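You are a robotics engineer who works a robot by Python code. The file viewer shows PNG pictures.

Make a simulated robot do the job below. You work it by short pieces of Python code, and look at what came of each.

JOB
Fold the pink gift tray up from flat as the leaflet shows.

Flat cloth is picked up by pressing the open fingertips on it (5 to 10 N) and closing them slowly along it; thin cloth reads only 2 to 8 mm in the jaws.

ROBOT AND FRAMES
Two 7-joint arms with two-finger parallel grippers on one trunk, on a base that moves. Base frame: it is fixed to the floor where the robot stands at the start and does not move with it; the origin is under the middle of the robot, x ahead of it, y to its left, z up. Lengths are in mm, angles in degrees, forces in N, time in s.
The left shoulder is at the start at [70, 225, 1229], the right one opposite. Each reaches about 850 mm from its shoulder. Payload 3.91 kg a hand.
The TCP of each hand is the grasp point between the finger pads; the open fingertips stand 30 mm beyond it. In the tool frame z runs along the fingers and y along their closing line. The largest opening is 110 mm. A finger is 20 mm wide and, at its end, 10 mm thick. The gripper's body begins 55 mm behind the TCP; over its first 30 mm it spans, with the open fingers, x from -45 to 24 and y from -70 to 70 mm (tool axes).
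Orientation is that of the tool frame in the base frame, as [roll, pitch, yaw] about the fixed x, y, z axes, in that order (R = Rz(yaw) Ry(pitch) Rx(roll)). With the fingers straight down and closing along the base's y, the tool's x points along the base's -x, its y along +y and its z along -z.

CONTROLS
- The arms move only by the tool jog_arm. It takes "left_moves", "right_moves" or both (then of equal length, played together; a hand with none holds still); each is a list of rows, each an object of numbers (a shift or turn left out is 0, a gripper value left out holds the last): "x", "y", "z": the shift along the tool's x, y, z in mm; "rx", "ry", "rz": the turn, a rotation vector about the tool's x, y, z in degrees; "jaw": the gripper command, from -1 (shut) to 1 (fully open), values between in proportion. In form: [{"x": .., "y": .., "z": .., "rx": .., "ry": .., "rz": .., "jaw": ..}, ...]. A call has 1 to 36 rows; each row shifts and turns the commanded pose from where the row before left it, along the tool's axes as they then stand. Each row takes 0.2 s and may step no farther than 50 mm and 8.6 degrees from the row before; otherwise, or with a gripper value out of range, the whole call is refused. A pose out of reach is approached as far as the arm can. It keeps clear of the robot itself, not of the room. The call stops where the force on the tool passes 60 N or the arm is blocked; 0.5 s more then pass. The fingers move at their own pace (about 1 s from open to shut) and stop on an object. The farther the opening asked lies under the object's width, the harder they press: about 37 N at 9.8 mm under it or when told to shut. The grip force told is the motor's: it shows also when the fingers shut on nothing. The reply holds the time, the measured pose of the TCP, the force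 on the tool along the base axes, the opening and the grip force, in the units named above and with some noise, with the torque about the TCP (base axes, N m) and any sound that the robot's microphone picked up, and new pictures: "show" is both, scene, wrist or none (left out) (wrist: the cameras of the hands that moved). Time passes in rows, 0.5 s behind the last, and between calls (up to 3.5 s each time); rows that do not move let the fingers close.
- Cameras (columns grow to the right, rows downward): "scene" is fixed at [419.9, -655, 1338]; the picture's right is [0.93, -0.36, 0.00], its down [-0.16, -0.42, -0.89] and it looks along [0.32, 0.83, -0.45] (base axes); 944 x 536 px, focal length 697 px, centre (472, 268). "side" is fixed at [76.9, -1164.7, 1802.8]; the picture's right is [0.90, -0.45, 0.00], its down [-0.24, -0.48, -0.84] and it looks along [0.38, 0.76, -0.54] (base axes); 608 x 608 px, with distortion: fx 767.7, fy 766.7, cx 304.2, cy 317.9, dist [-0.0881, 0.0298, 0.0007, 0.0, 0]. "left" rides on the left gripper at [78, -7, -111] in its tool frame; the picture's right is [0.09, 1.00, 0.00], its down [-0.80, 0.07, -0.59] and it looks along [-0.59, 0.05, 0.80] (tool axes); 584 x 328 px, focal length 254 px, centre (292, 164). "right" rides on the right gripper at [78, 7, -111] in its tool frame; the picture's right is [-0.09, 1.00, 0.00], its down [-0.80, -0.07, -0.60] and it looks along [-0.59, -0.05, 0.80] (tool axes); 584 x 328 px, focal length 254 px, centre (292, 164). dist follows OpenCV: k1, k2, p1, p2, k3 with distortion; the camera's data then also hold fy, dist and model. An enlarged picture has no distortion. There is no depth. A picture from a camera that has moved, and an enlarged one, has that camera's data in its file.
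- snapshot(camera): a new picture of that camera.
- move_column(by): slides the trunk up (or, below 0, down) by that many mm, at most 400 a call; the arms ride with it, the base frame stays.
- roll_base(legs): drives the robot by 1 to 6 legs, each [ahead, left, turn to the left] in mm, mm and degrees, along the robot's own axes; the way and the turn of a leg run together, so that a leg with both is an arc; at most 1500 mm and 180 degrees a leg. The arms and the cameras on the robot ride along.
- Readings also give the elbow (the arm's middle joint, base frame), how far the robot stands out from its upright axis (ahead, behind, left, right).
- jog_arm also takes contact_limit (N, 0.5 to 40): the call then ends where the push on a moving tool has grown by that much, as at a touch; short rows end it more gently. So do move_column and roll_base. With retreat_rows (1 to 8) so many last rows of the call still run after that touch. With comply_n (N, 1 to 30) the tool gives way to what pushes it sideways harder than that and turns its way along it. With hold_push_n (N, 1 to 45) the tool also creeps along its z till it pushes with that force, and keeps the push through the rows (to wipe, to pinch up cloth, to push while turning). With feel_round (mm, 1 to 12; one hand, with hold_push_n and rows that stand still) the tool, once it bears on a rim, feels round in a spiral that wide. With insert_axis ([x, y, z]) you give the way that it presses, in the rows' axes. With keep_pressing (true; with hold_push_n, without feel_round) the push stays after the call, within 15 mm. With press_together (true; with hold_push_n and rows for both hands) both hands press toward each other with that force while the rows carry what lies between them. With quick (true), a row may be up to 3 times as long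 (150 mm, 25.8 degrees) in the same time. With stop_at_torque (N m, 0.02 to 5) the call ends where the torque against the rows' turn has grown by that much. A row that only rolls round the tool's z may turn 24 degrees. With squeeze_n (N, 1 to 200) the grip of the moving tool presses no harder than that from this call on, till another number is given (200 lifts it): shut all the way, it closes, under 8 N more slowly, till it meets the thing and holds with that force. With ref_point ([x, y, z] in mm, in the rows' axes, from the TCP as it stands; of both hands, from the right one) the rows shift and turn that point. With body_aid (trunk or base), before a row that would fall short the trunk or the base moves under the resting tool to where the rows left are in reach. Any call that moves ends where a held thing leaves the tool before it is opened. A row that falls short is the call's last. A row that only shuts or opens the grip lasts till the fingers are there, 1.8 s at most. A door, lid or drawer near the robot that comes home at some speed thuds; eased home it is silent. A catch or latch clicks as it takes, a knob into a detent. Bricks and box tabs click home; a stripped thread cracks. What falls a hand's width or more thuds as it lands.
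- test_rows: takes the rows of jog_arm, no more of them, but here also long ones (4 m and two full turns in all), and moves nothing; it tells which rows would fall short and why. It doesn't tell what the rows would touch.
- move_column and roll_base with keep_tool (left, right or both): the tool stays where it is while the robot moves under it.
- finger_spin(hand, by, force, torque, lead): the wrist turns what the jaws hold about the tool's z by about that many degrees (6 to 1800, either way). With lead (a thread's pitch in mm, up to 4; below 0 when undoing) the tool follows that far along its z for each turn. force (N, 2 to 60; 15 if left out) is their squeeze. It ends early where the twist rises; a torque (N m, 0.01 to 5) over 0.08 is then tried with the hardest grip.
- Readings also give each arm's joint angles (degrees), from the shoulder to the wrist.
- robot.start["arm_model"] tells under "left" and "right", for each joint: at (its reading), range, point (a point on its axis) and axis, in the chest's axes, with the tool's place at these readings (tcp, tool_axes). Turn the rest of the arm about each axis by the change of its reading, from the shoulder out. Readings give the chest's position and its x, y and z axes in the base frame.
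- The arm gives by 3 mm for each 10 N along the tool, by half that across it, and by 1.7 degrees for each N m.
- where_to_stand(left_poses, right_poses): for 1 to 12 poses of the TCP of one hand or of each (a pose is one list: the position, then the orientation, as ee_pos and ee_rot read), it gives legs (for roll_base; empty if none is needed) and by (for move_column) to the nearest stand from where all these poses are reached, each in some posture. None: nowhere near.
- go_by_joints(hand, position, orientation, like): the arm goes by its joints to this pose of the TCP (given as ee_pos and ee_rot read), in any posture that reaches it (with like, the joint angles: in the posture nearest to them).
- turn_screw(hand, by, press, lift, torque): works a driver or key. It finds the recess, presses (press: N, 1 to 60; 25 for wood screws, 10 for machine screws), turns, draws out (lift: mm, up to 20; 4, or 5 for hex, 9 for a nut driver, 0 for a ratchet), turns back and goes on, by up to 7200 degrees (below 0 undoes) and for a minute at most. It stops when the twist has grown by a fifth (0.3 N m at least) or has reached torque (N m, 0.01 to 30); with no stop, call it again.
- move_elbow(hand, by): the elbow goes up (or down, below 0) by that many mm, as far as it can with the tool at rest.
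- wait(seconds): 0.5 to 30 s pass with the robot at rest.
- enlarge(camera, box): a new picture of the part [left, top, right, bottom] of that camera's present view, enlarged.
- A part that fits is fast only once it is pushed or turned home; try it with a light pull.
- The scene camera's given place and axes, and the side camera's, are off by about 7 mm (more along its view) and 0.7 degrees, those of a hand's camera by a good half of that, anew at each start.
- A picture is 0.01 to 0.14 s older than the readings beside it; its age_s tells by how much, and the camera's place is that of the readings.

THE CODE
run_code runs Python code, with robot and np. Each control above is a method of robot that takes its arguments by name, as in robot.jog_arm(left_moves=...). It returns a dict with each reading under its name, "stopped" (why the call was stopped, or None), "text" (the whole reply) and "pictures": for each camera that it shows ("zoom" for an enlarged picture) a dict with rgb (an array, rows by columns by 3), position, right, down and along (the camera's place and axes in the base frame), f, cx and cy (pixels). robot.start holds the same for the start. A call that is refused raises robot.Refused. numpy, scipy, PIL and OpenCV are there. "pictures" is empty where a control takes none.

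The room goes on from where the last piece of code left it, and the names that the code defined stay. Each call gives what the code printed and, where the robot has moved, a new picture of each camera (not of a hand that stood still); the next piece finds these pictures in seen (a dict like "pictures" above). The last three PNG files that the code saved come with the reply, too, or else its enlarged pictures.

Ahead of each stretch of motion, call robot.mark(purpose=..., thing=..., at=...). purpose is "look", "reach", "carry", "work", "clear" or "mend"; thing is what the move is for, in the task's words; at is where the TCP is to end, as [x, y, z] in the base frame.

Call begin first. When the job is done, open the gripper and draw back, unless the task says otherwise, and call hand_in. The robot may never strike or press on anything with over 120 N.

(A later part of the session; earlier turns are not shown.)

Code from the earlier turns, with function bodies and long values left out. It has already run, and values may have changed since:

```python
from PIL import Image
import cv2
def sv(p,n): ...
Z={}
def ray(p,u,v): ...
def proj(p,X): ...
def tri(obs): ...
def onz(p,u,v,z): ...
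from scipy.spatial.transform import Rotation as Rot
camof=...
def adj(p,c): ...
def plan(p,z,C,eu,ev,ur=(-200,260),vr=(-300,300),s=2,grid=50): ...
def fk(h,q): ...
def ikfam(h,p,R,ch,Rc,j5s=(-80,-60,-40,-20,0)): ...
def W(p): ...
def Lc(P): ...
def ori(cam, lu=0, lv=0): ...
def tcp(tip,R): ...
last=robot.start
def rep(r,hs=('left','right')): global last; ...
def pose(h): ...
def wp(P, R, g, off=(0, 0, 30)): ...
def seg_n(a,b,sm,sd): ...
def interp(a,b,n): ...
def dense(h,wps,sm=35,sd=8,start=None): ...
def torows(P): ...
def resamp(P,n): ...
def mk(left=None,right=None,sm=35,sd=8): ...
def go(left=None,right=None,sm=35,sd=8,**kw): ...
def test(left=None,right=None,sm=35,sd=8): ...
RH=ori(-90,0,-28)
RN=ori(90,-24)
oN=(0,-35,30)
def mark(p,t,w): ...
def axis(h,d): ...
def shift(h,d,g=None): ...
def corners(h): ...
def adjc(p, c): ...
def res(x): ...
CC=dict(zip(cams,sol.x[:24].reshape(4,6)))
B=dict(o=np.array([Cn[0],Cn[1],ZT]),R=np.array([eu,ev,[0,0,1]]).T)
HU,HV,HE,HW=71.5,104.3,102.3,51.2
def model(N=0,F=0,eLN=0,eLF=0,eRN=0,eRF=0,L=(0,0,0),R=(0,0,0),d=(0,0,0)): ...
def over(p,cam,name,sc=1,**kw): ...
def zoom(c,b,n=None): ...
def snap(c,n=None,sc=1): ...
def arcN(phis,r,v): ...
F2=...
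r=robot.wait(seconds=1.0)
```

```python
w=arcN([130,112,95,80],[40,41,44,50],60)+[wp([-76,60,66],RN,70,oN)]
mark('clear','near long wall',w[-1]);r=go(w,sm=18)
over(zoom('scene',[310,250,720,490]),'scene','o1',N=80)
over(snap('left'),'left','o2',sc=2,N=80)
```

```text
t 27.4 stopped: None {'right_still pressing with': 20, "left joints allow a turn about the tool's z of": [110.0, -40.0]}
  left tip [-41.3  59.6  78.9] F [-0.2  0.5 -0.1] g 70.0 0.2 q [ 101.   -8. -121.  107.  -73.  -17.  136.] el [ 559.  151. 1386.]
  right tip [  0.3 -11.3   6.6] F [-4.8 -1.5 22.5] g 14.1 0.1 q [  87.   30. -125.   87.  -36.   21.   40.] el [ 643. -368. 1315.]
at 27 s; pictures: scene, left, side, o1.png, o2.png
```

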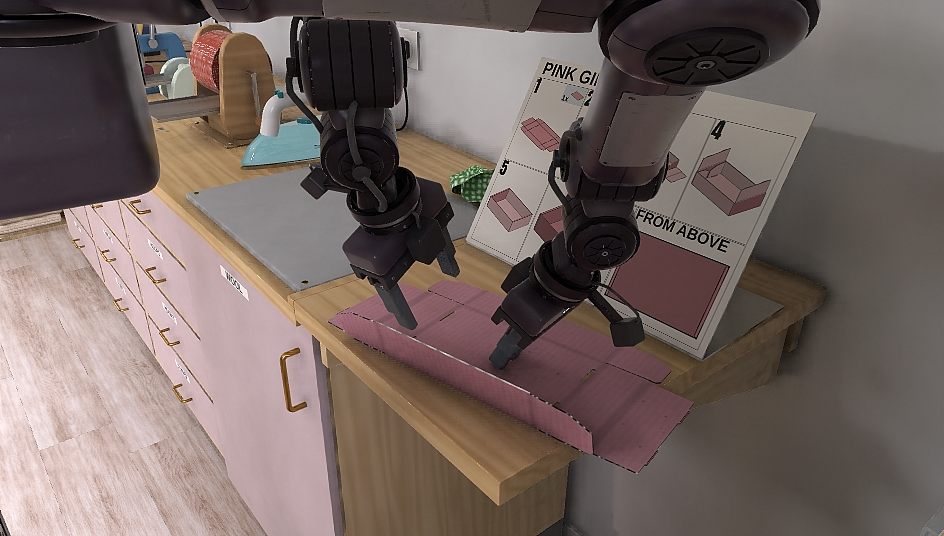

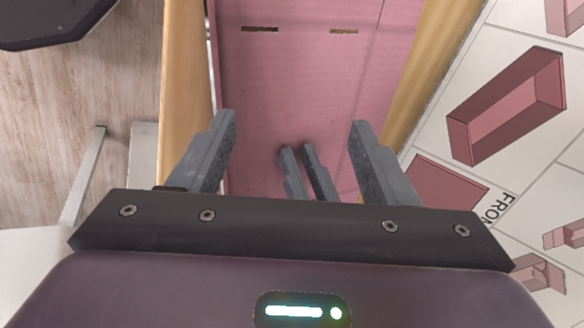

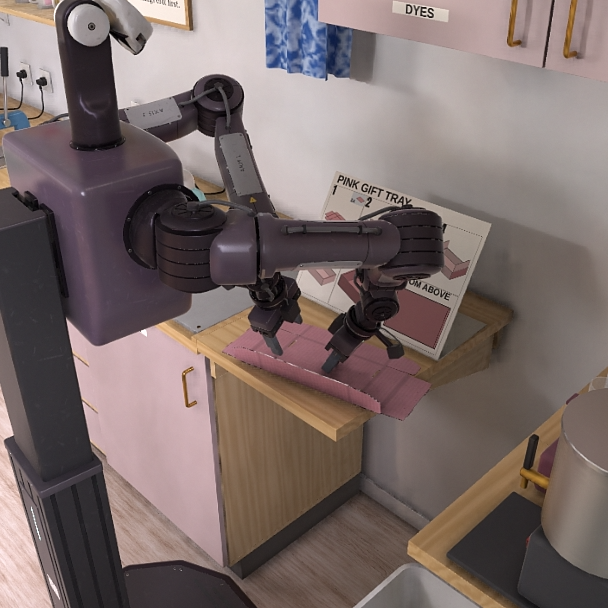

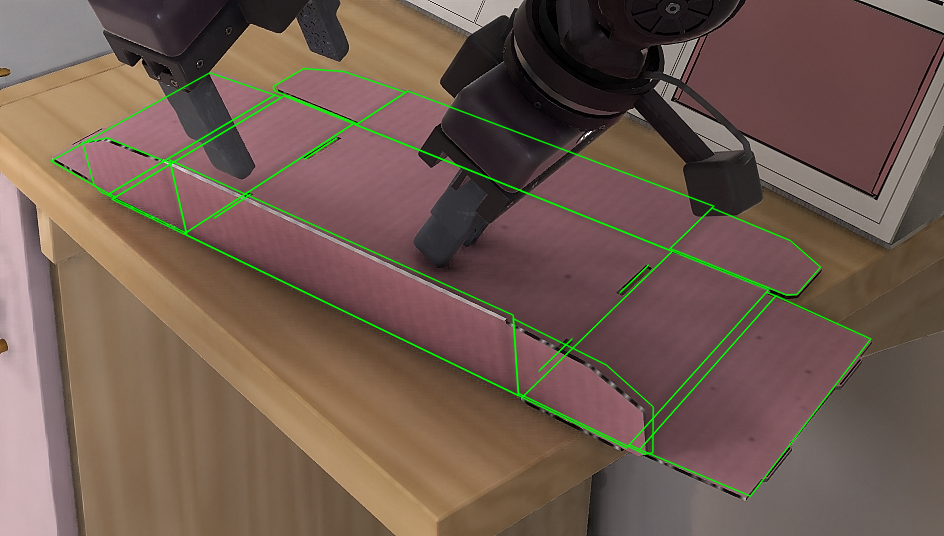

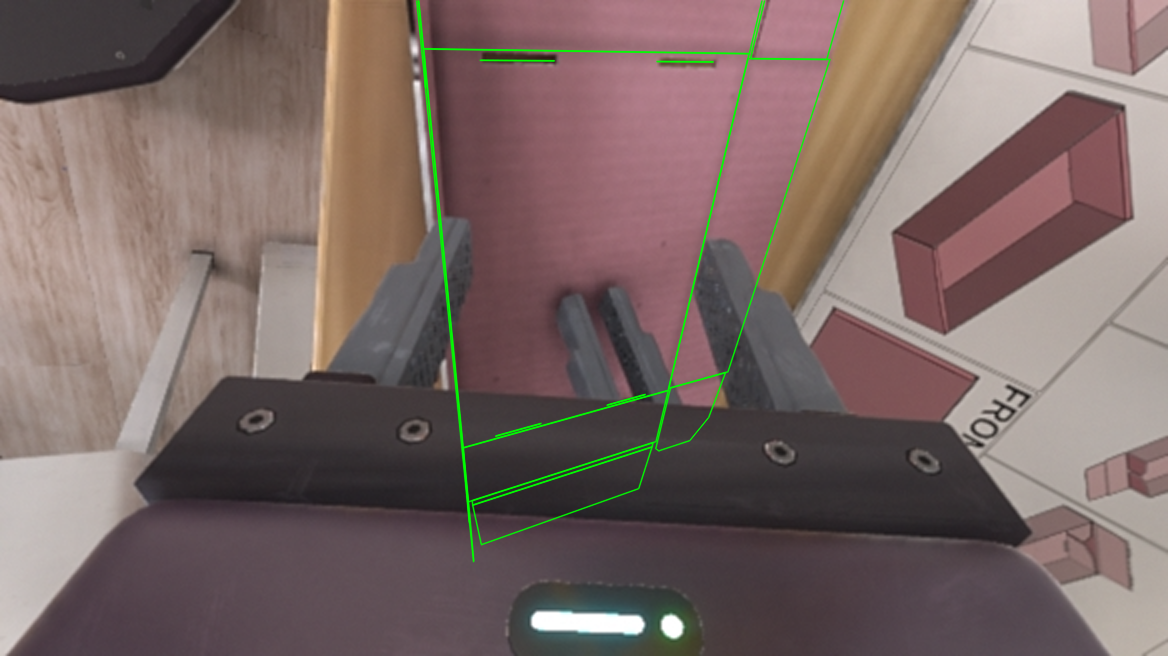

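```python
RF=ori(90,2.2);oF=(0,45,30)
w=[wp([90,58,50],ori(90,-6),90,oF),wp([128,58,6],RF,90,oF)]
def arcF(spec,v=58):return [wp([71.5+rr*np.cos(np.radians(a)),v,1+rr*np.sin(np.radians(a))],ori(90,t),90,oF) for a,rr,t in spec]
FF=arcF([(20,50,5),(35,45,15),(50,42,22),(70,40,24),(90,40,26),(110,40,26),(130,40,26),(152,40,28)])
t=test(w+FF)
mark('reach','far long wall edge',wp([126,58,0],RF,90,oF))
r=go(w,sm=25,sd=6)
r=go([wp([127,58,-4],RF,90,oF)],sm=1.5,contact_limit=2)
print(Lc(corners('left')))
p=zoom('left',[300,60,500,180],'g1');p=zoom('scene',[420,240,580,330],'g2')
```

```text
14 every row is in reach
t 29.4 stopped: None {'right_still pressing with': 20, "left joints allow a turn about the tool's z of": [270.0, -100.0]}
  left tip [83.6 57.2  6. ] F [-0.1 -0.3  0.1] g 90.2 0.1 q [  92.    4. -128.   72.  -54.   15.   92.] el [ 558.  214. 1334.]
  right tip [  0.4 -11.3   6.6] F [-4.4 -1.5 19. ] g 14.1 0.0 q [  88.   31. -125.   88.  -36.   21.   40.] el [ 641. -371. 1314.]
t 30.8 stopped: stopped in row 4 (left hand): the force on the tool changed by as much as was asked; the commanded pose now lies on the row's line, as far along as the tool got {'right_still pressing with': 20, "left joints allow a turn about the tool's z of": [270.0, -100.0], 'stopped in row 4 (left hand)': "the force on the tool changed by as much as was asked; the commanded pose now lies on the row's line, as far along as the tool got"}
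  left tip [82.6 56.3  2.7] F [-0.8 -0.5  0.8] g 90.1 0.0 q [  89.    5. -125.   71.  -56.   12.   90.] el [ 556.  220. 1323.]
  right tip [  0.4 -11.3   6.6] F [-3.7 -1.7 19.2] g 14.1 0.0 q [  87.   31. -125.   88.  -36.   21.   40.] el [ 645. -370. 1315.]
[[ 27.5  46.3   4.8]
 [ 27.5  66.3   4.8]
 [ 37.5  46.3   4.4]
 [ 37.5  66.3   4.4]
 [127.6  46.3   0.9]
 [127.6  66.3   0.9]
 [137.6  46.3   0.6]
 [137.6  66.3   0.6]]
at 31 s; pictures: scene, left, side, g1.png, g2.png
```

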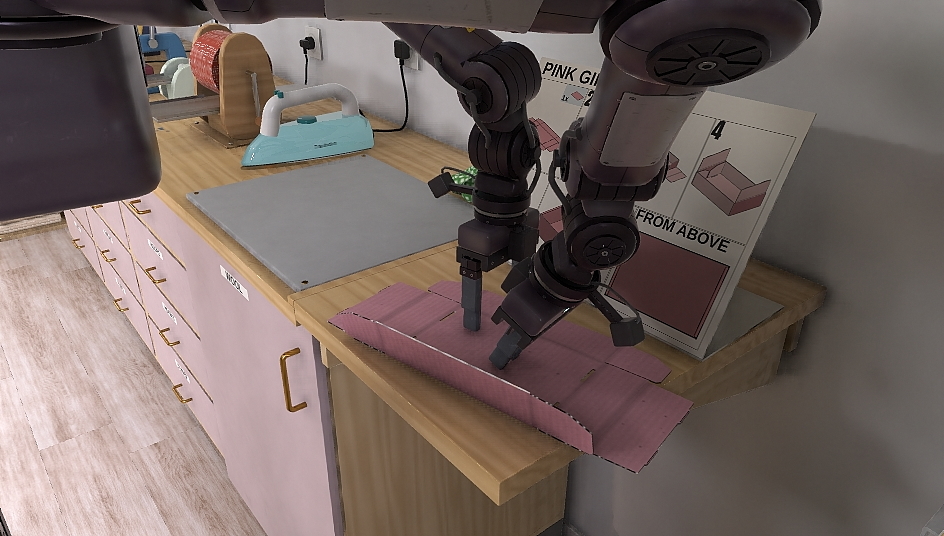

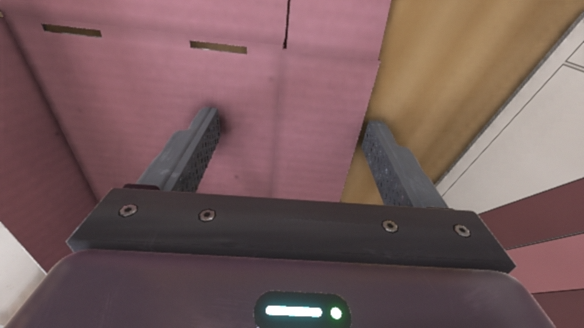

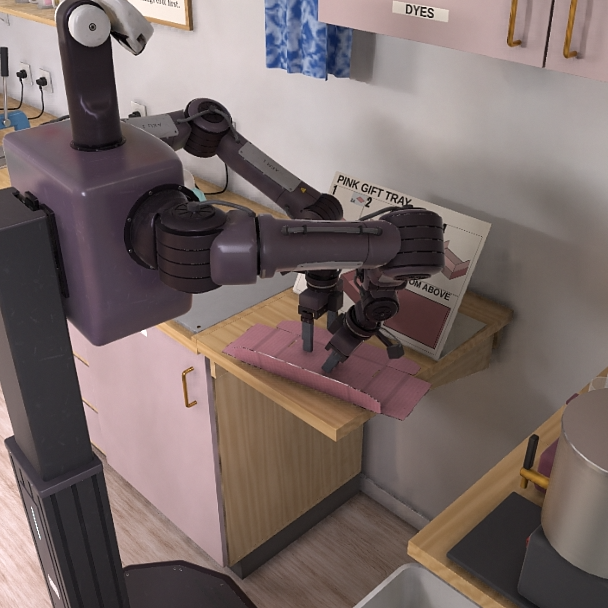

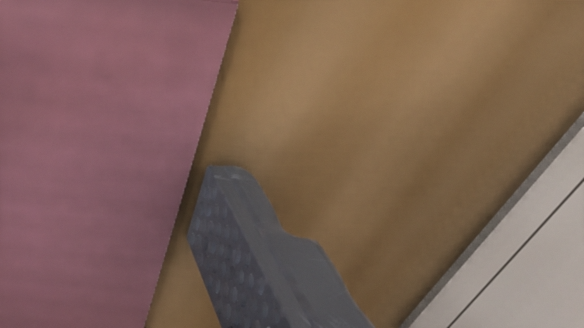

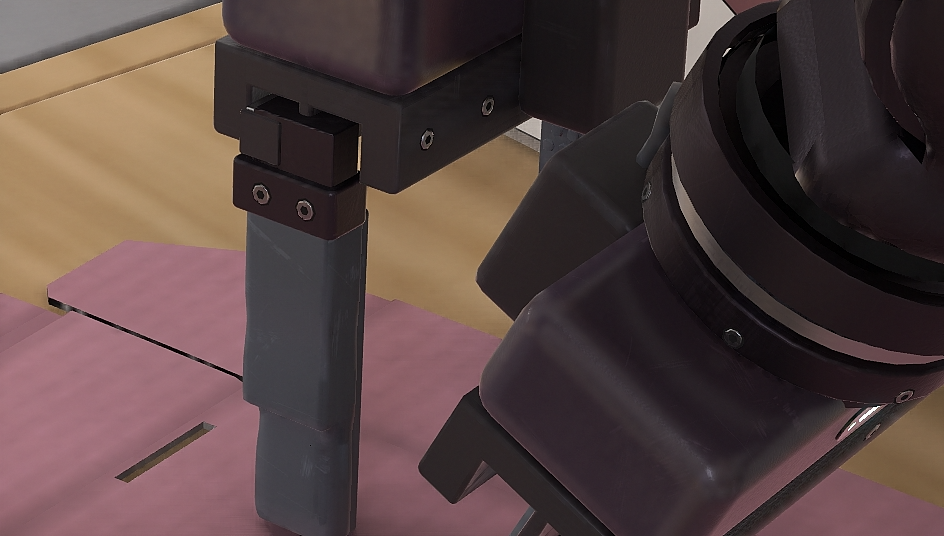

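```python
mark('work','fold the far long wall up',wp([122,56,0],RF,90,oF))
r=go([shift('left',[-8,0,-0.4])],sm=1.0,contact_limit=4)
print(Lc(corners('left'))[4:]);p=zoom('left',[300,60,500,180],'g1')
```

```text
t 32.9 stopped: stopped in row 8 (left hand): the force on the tool changed by as much as was asked; the commanded pose now lies on the row's line, as far along as the tool got {'right_still pressing with': 20, "left joints allow a turn about the tool's z of": [280.0, -100.0], 'stopped in row 8 (left hand)': "the force on the tool changed by as much as was asked; the commanded pose now lies on the row's line, as far along as the tool got"}
  left tip [78.1 58.3  3.3] F [2.1 0.1 0.4] g 90.1 1.2 q [  89.    5. -125.   72.  -56.   11.   90.] el [ 555.  227. 1321.]
  right tip [  0.4 -11.3   6.6] F [-5.  -1.1 19.5] g 14.1 0.1 q [  87.   31. -125.   88.  -36.   21.   40.] el [ 642. -371. 1314.]
[[123.2  48.5   1.9]
 [123.1  68.5   1.9]
 [133.2  48.5   1.6]
 [133.1  68.5   1.6]]
at 33 s; pictures: scene, left, side, g1.png
```

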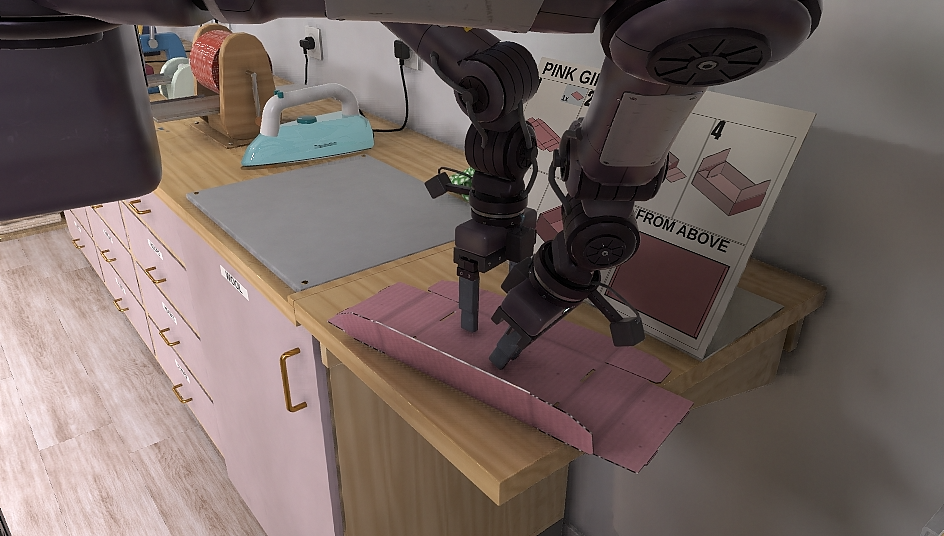

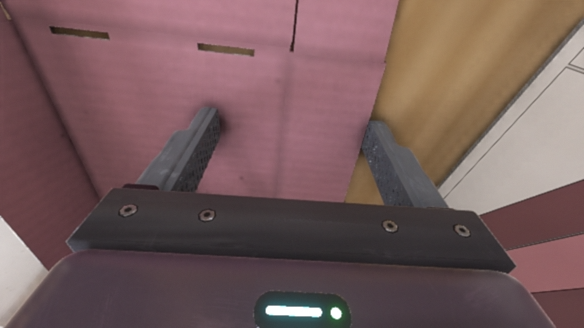

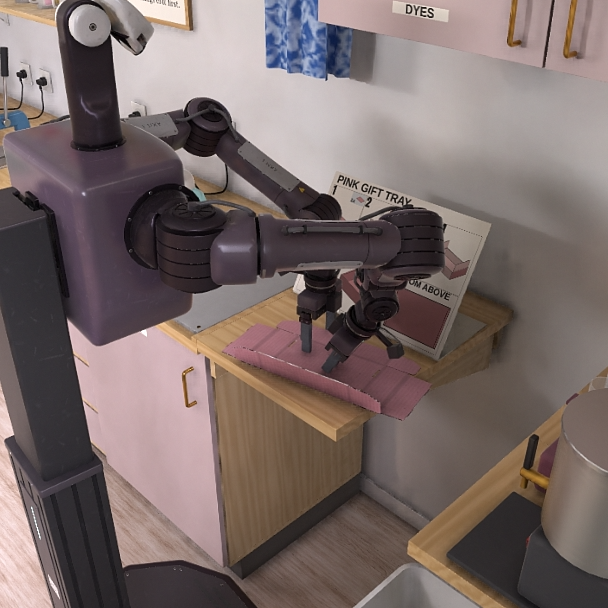

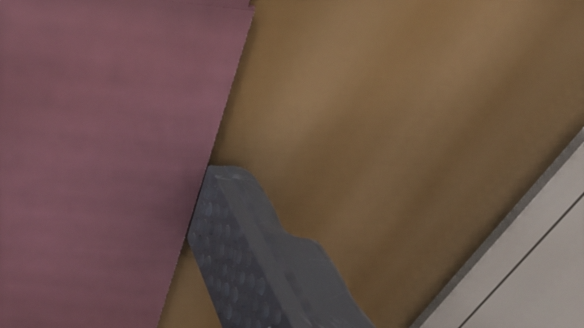

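```python
r=go([shift('left',[0,0,-1.6])]);print(Lc(corners('left'))[4:])
w=[shift('left',[0,0,0])]*2+[shift('left',[-51.5*(1-np.cos(np.radians(a))),0,51.5*np.sin(np.radians(a))]) for a in (2,5,9,13,17,21,25)]
r=go(w,hold_push_n=5,insert_axis=axis('left',[-1,0,0]),keep_pressing=True)
print(Lc(corners('left'))[4:]);over(snap('left'),'left','o2',sc=2,N=77,F=25)
```

```text
t 33.3 stopped: None {'right_still pressing with': 20, "left joints allow a turn about the tool's z of": [280.0, -100.0]}
  left tip [77.6 58.8  2.4] F [ 2.9 -1.9  2.6] g 90.1 1.0 q [  89.    6. -125.   73.  -56.   11.   90.] el [ 554.  225. 1321.]
  right tip [  0.4 -11.3   6.6] F [-3.6 -1.3 18.3] g 14.1 0.0 q [  87.   31. -125.   88.  -36.   21.   40.] el [ 642. -371. 1314.]
[[122.6  48.8   0.9]
 [122.6  68.8   0.8]
 [132.6  48.9   0.6]
 [132.6  68.9   0.5]]
t 35.6 stopped: None {'left_still pressing with': 5, 'right_still pressing with': 20, "left joints allow a turn about the tool's z of": [280.0, -90.0]}
  left tip [65.2 57.2 21.9] F [ 0.4 -0.8 -0.6] g 90.1 0.0 q [  91.    7. -122.   77.  -58.   10.   92.] el [ 553.  232. 1334.]
  right tip [  0.4 -11.3   6.6] F [-4.9 -1.4 20.8] g 14.1 0.1 q [  87.   31. -125.   88.  -36.   21.   40.] el [ 644. -371. 1313.]
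[[110.3  47.4  20.3]
 [110.2  67.4  20.2]
 [120.3  47.4  19.9]
 [120.2  67.4  19.8]]
at 36 s; pictures: scene, left, side, o2.png
```

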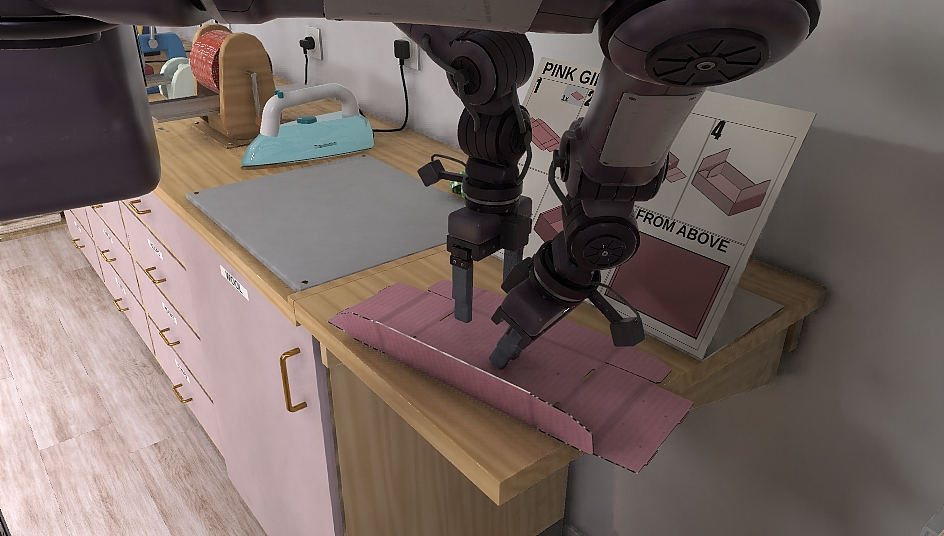

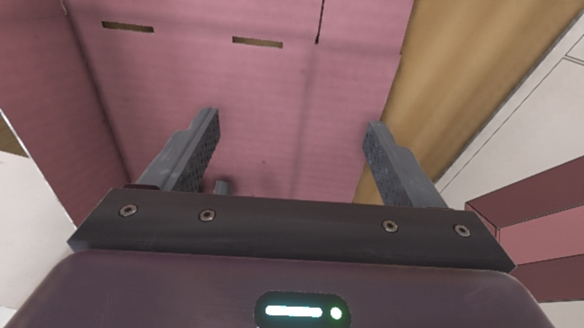

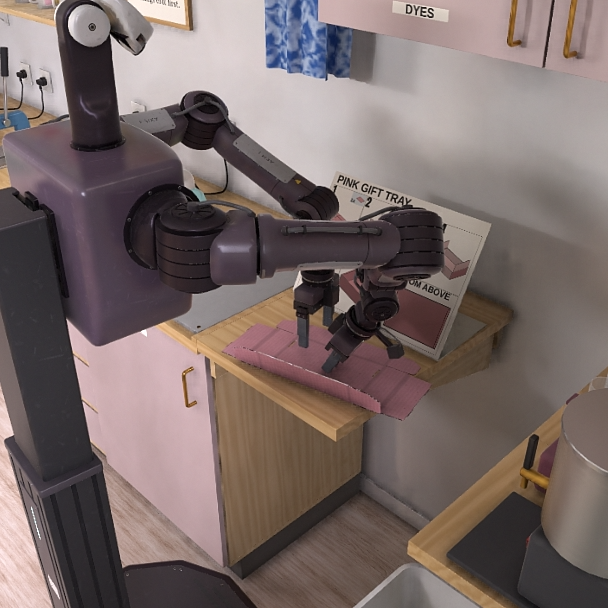

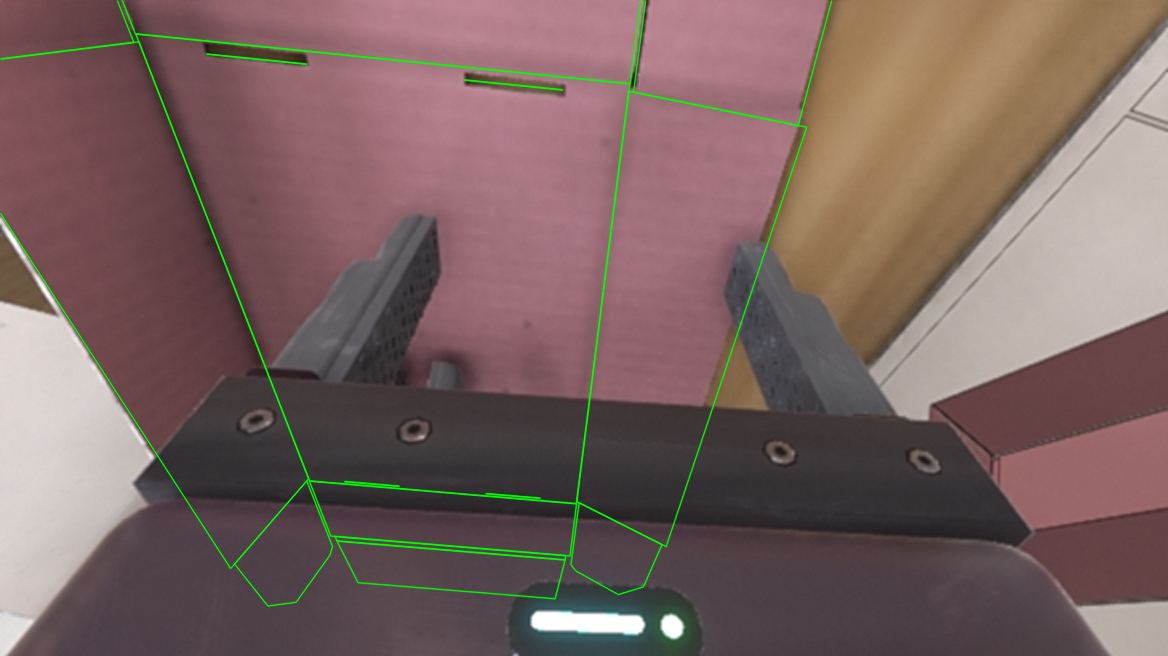

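```python
p=zoom('scene',[480,330,720,500],'g1');p=zoom('scene',[310,260,530,400],'g2');over(snap('left'),'left','o2',sc=2,N=77,F=0)
print(Lc(Z['g1']['position']),Lc(snap('left')['position']),Lc(seen['left']['position']))
```

```text
[-550.5 -377.6  466.6] [ 62.9 137.8 165. ] [ 62.9 137.8 165. ]
at 36 s; pictures: g1.png, g2.png, o2.png
```

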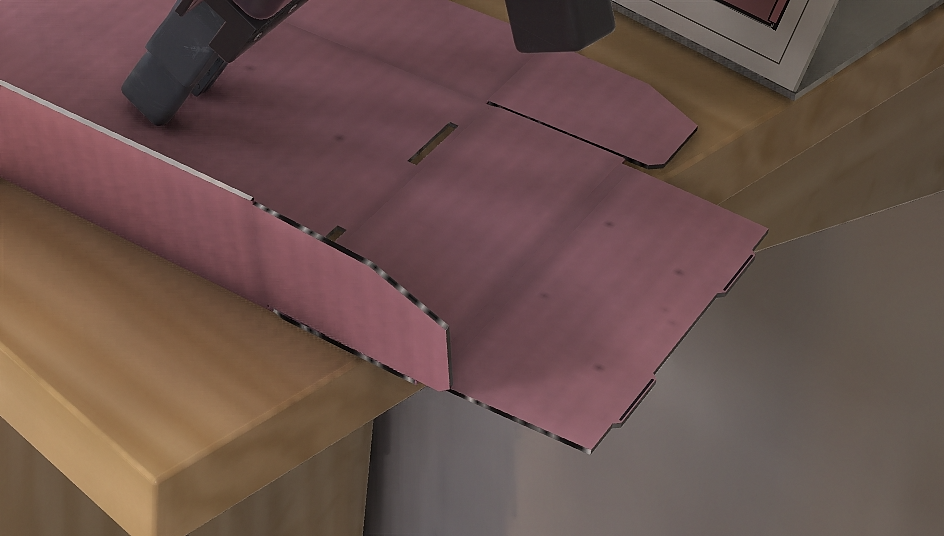

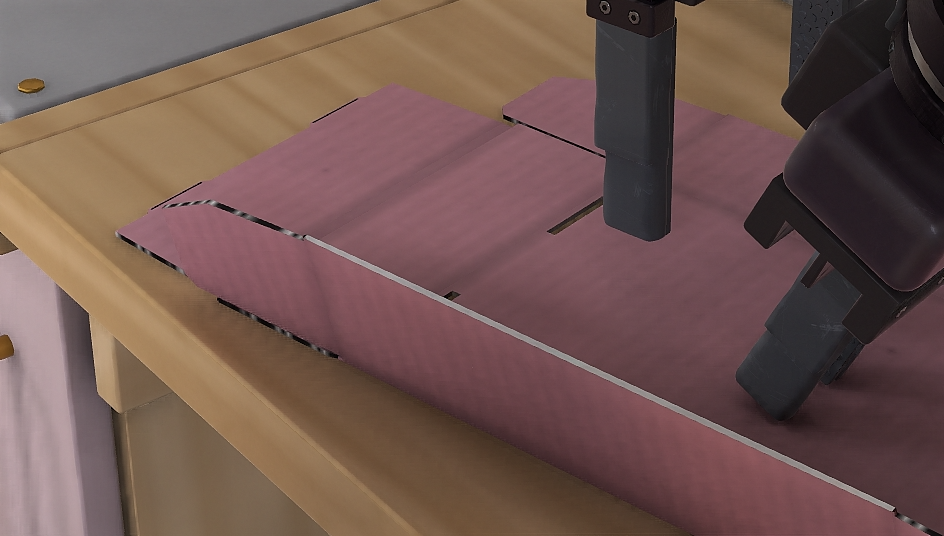

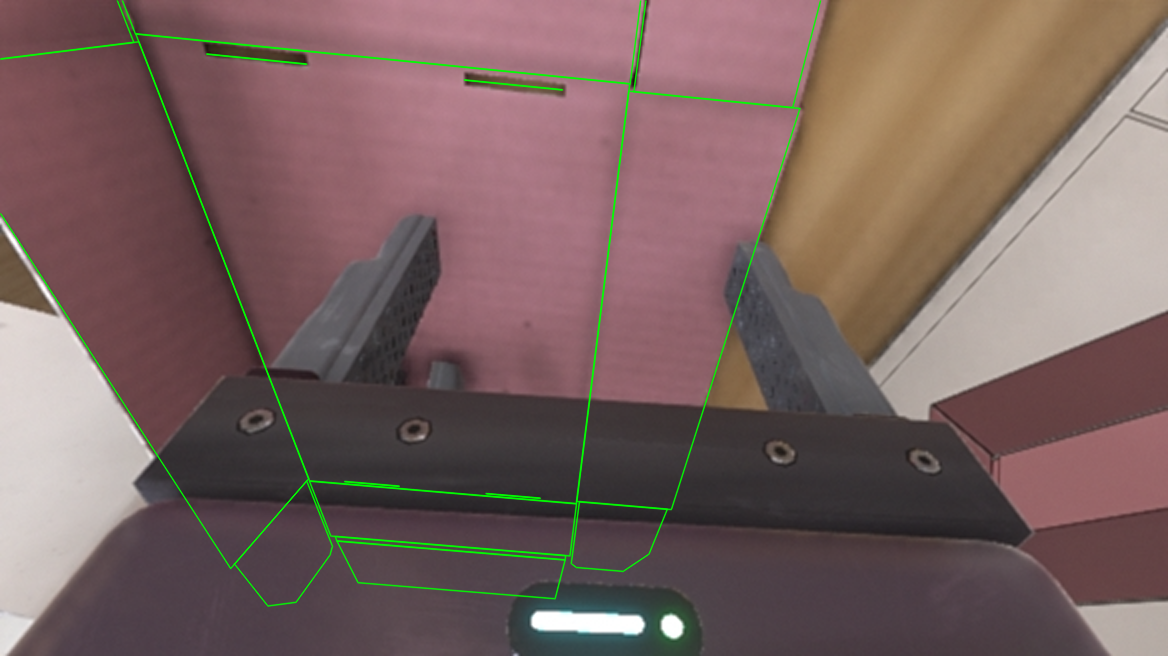

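```python
def cmdpose(h):
    p,R=pose(h);F=np.array(last[h+'_force'],float)
    if np.linalg.norm(F)>2.5:p=p-R@(np.array([.15,.15,.3])*(R.T@F))
    return p,R
def dense(h,wps,sm=35,sd=8,start=None):
    a=start or (*cmdpose(h),None);out=[a]
    for b in wps:
        out+=interp(a,b,seg_n(a,b,sm,sd));a=b
    return out
def reframe(du,dv,dy):
    B['o']=W([du,dv,0]);B['R']=B['R']@Rot.from_euler('z',dy,degrees=True).as_matrix()
B['o'][2]+=0.5;ZT=B['o'][2];B0={k:v.copy() for k,v in B.items()}
TAB=W([[-54.6,281.6,0],[-155.4,-118.3,0],[142.3,-191.4,0]])
reframe(0,0,-0.6)
D=np.array([-65,-80,0]);LH=ori(0);RFr=ori(-90,24);oFr=(0,-35,30)
Lw=[wp([25,60,25],ori(45),50),wp([0,42,8],LH,50)]
Rw=[wp([0,-70,50],ori(-90,8,-18),70),wp(D+[138,-105,22],RFr,70,oFr)]
def arcFr(spec,D=np.zeros(3)):return [wp(D+[71.5+rr*np.cos(np.radians(a)),v,1+rr*np.sin(np.radians(a))],RFr,70,oFr) for a,rr,v in spec]
specF=[(0,46,-105),(15,44,-105),(30,42,-105),(45,41,-105),(60,40,-105),(75,40,-105),(90,40,-105),(105,40,-105),(120,40,-105),(135,40,-105),(146,40,-105),(155,40,-105)]
t=test(Lw,Rw);t=test(None,Rw+[wp(D+[119,-105,-20],RFr,70,oFr)]+arcFr(specF,D));t=test(Lw+[wp(D+[0,42,0],LH,50)])
```

```text
12 right hand would fall short: row 12 (row 12: joint 3 at its end (1 is at the shoulder); short by 9.0 mm and 2.0 degrees; another posture of the arm reaches the last pose; with body_aid the robot looks for a place from which the rows are in reach)
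21 right hand would fall short: row 7 (row 7: joint 3, 5 at its end (1 is at the shoulder); short by 9.0 mm and 2.0 degrees; another posture of the arm reaches the last pose; with body_aid the robot looks for a place from which the rows are in reach)
15 every row is in reach
at 36 s; pictures: scene, side
```

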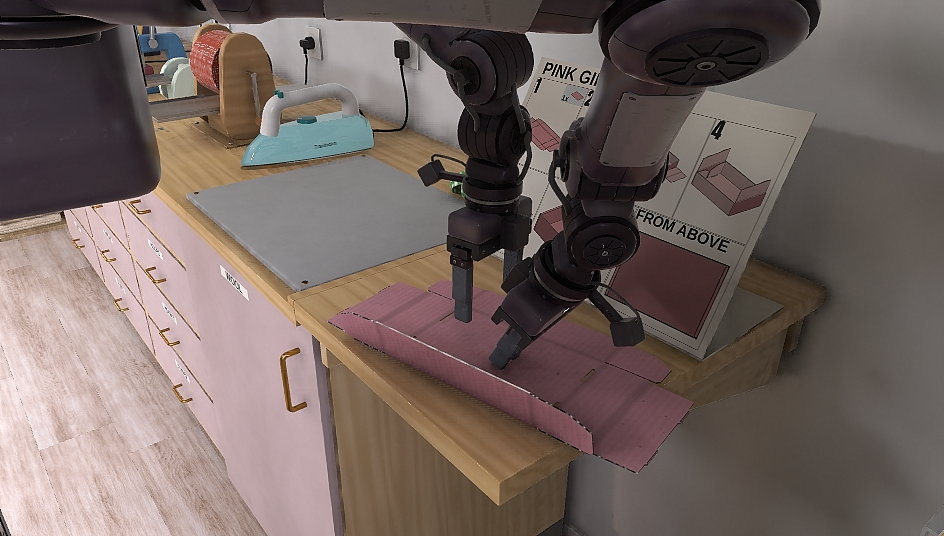

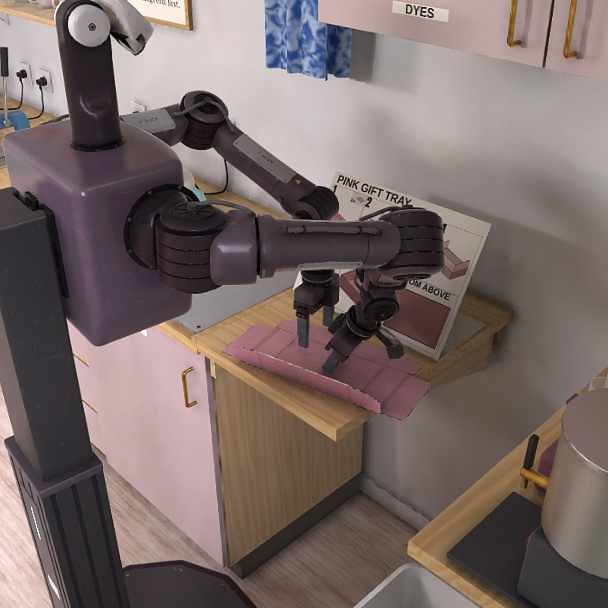

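```python
def ori2(cam,lu,lv): return Rot.from_euler('y',lu,degrees=True).as_matrix()@ori(cam,0,lv)
specF=[(0,47,-105),(15,45,-104),(30,43,-101),(45,41,-97),(60,40,-93),(75,40,-89),(90,40,-87),(105,40,-86),(120,40,-86),(135,40,-86),(146,40,-86),(155,40,-86)]
for lu,lv in((24,-12),(22,-12),(20,-10),(20,0)):
    RFr=ori2(-90,lu,lv);Rw=[wp([0,-70,50],ori2(-90,8,-22),70),wp(D+[138,-105,22],RFr,70,oFr)]
    print(lu,lv);t=test(None,Rw+[wp(D+[119,-105,-20],RFr,70,oFr)]+arcFr(specF,D))
```

```text
24 -12
21 right hand would fall short: row 7 (row 7: joint 3 at its end (1 is at the shoulder); short by 15.0 mm and 2.0 degrees; another posture of the arm reaches the last pose; with body_aid the robot looks for a place from which the rows are in reach)
22 -12
21 right hand would fall short: row 7 (row 7: joint 3 at its end (1 is at the shoulder); short by 8.0 mm and 1.0 degrees; another posture of the arm reaches the last pose; with body_aid the robot looks for a place from which the rows are in reach)
20 -10
21 every row is in reach
20 0
21 every row is in reach
at 36 s; pictures: scene, side
```

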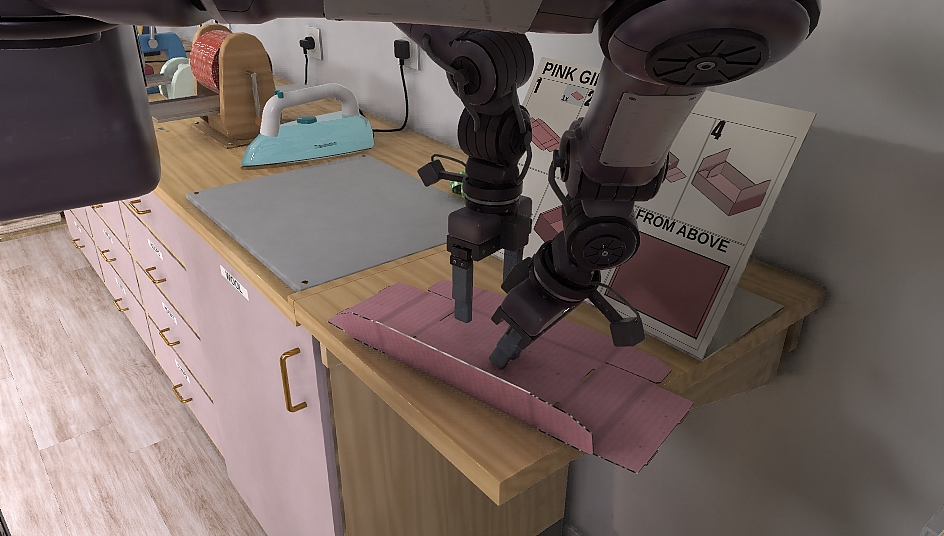

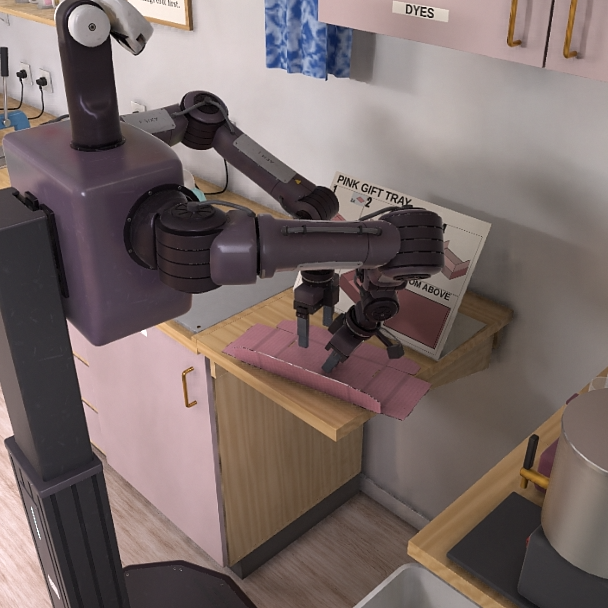

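```python
RFr=ori2(-90,20,0);oFr=(0,-38,30)
Rw=[wp([0,-70,50],ori2(-90,8,-20),76),wp(D+[135,-105,20],RFr,76,oFr)]
mark('reach','tray floor (left hand), far long wall (right hand)',Lw[-1])
r=go(Lw,Rw)
mark('work','slide the flat tray so that its flaps overhang',wp(D+[0,42,1.6],LH,50))
r=go([wp([0,42,-3],LH,50)],sm=3,contact_limit=3);print(Lc(corners('left')))
r=robot.jog_arm(left_moves=[{}]*3,hold_push_n=9,insert_axis=axis('left',[0,0,-1]),keep_pressing=True);rep(r);print(r['left_moment'])
```

```text
t 39.7 stopped: None {"left joints allow a turn about the tool's z of": [200.0, -170.0], "right joints allow a turn about the tool's z of": [160.0, -190.0]}
  left tip [-1.8 42.1  9.4] F [0.  0.  0.5] g 49.8 0.1 q [  96.   -1. -130.   88.  -50.    8.   18.] el [ 563.  192. 1355.]
  right tip [  31.1 -184.9   30.5] F [-0.6  0.6  0. ] g 76.2 0.0 q [  89.    6. -139.   45.  -72.   39.   19.] el [ 653. -248. 1316.]
t 41.2 stopped: stopped in row 5 (left hand): the force on the tool changed by as much as was asked; the commanded pose now lies on the row's line, as far along as the tool got {"left joints allow a turn about the tool's z of": [200.0, -180.0], 'stopped in row 5 (left hand)': "the force on the tool changed by as much as was asked; the commanded pose now lies on the row's line, as far along as the tool got"}
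  left tip [ 0.7 43.   2.2] F [-0.  -0.4  0.2] g 49.8 0.0 q [  95.   -1. -131.   87.  -49.    7.   18.] el [ 562.  190. 1354.]
  right tip [  31.4 -184.8   30.6] F [-0.2 -0.6 -0.2] g 76.2 0.1 q [  89.    6. -139.   45.  -72.   39.   19.] el [ 653. -248. 1316.]
[[-9.3 77.9  2.2]
 [10.7 77.9  2.1]
 [-9.3 67.9  2.2]
 [10.7 67.9  2.1]
 [-9.3 18.1  2.2]
 [10.7 18.1  2.1]
 [-9.3  8.1  2.2]
 [10.7  8.1  2.1]]
t 42.0 stopped: None {'left_mean force': [-1.19, 1.27, 8.3], 'left_still pressing with': 9, 'right_mean force': [-0.23, 0.04, -0.17], "left joints allow a turn about the tool's z of": [200.0, -180.0]}
  left tip [ 0.5 43.   2. ] F [-1.1  2.9 10.8] g 49.8 0.1 q [  95.   -1. -131.   86.  -49.    7.   18.] el [ 559.  190. 1353.]
  right tip [  31.5 -185.3   30.8] F [-0.2  0.1  0.1] g 76.2 0.0 q [  89.    6. -139.   45.  -72.   40.   19.] el [ 652. -247. 1318.]
[0.02, 0.01, 0.0]
at 42 s; pictures: scene, right, left, side
```

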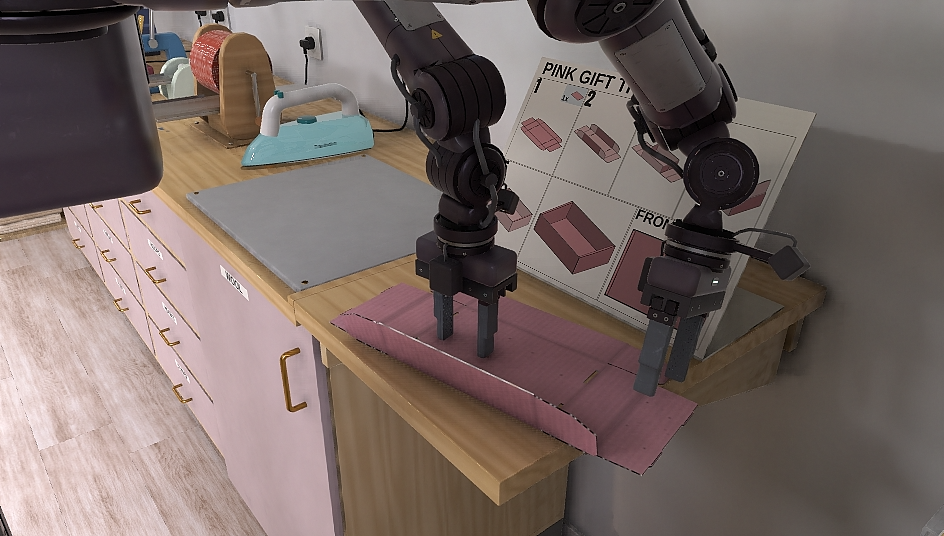

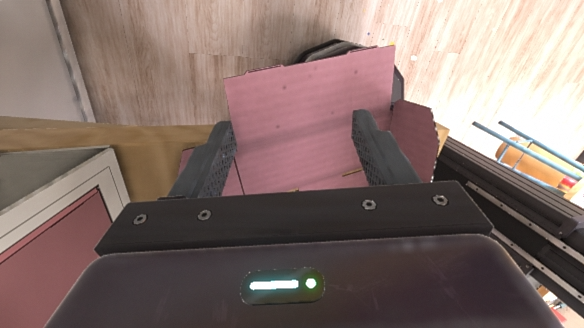

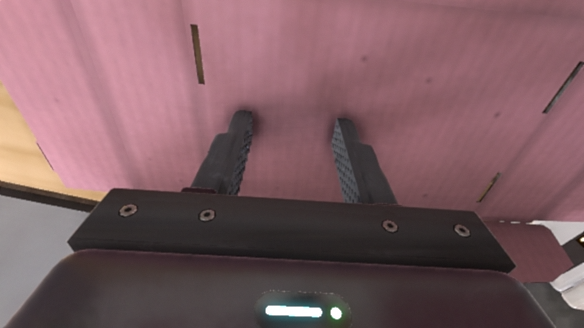

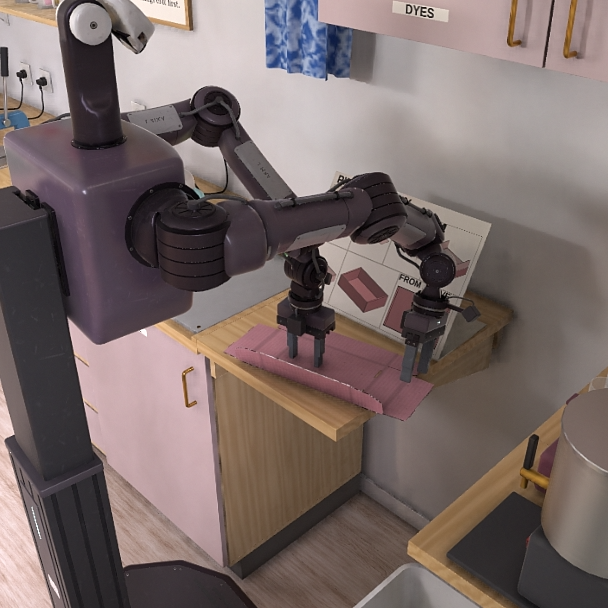

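```python
def relrows(h,ds,g=None):
    R=pose(h)[1];out=[]
    for d in ds:
        x=R.T@(B['R']@np.array(d,float));row=dict(x=float(x[0]),y=float(x[1]),z=float(x[2]))
        if g is not None:row['jaw']=g/55-1
        out.append(row)
    return out
f=np.array([.03,.07,.1,.12,.12,.12,.12,.12,.1,.07,.03])
r=robot.jog_arm(left_moves=relrows('left',[np.array([-65,-78,0])*k for k in f]),hold_push_n=9,insert_axis=axis('left',[0,0,-1]),keep_pressing=True);rep(r)
r=robot.jog_arm(left_moves=[{}]*2,hold_push_n=18,insert_axis=axis('left',[0,0,-1]),keep_pressing=True);rep(r)
p=zoom('scene',[330,270,780,536],'d1');snap('right','d2',2);snap('left','d3',2)
```

```text
t 44.5 stopped: None {'left_still pressing with': 9, "left joints allow a turn about the tool's z of": [40.0, -170.0]}
  left tip [-64.8 -34.3   2.4] F [1.3 1.2 7.4] g 49.6 0.0 q [  90.  -15. -126.   76.  -55.    8.   24.] el [ 558.  116. 1334.]
  right tip [  31.9 -185.4   31.1] F [ 0.4  0.1 -0.1] g 76.2 0.0 q [  89.    6. -139.   45.  -72.   40.   19.] el [ 652. -247. 1318.]
t 45.1 stopped: None {'left_mean force': [-0.22, 4.59, 13.99], 'left_still pressing with': 18, 'right_mean force': [0.16, -0.11, 0.0], "left joints allow a turn about the tool's z of": [40.0, -170.0]}
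  left tip [-64.8 -34.3   2.2] F [ 2.9  4.6 17.3] g 49.6 0.0 q [  90.  -16. -126.   76.  -55.    8.   23.] el [ 561.  116. 1328.]
  right tip [  31.9 -184.1   32.6] F [-0.8 -0.9 -0.9] g 76.2 0.1 q [  89.    6. -139.   45.  -72.   40.   19.] el [ 652. -245. 1319.]
at 45 s; pictures: scene, left, side, d1.png, d2.png, d3.png
```

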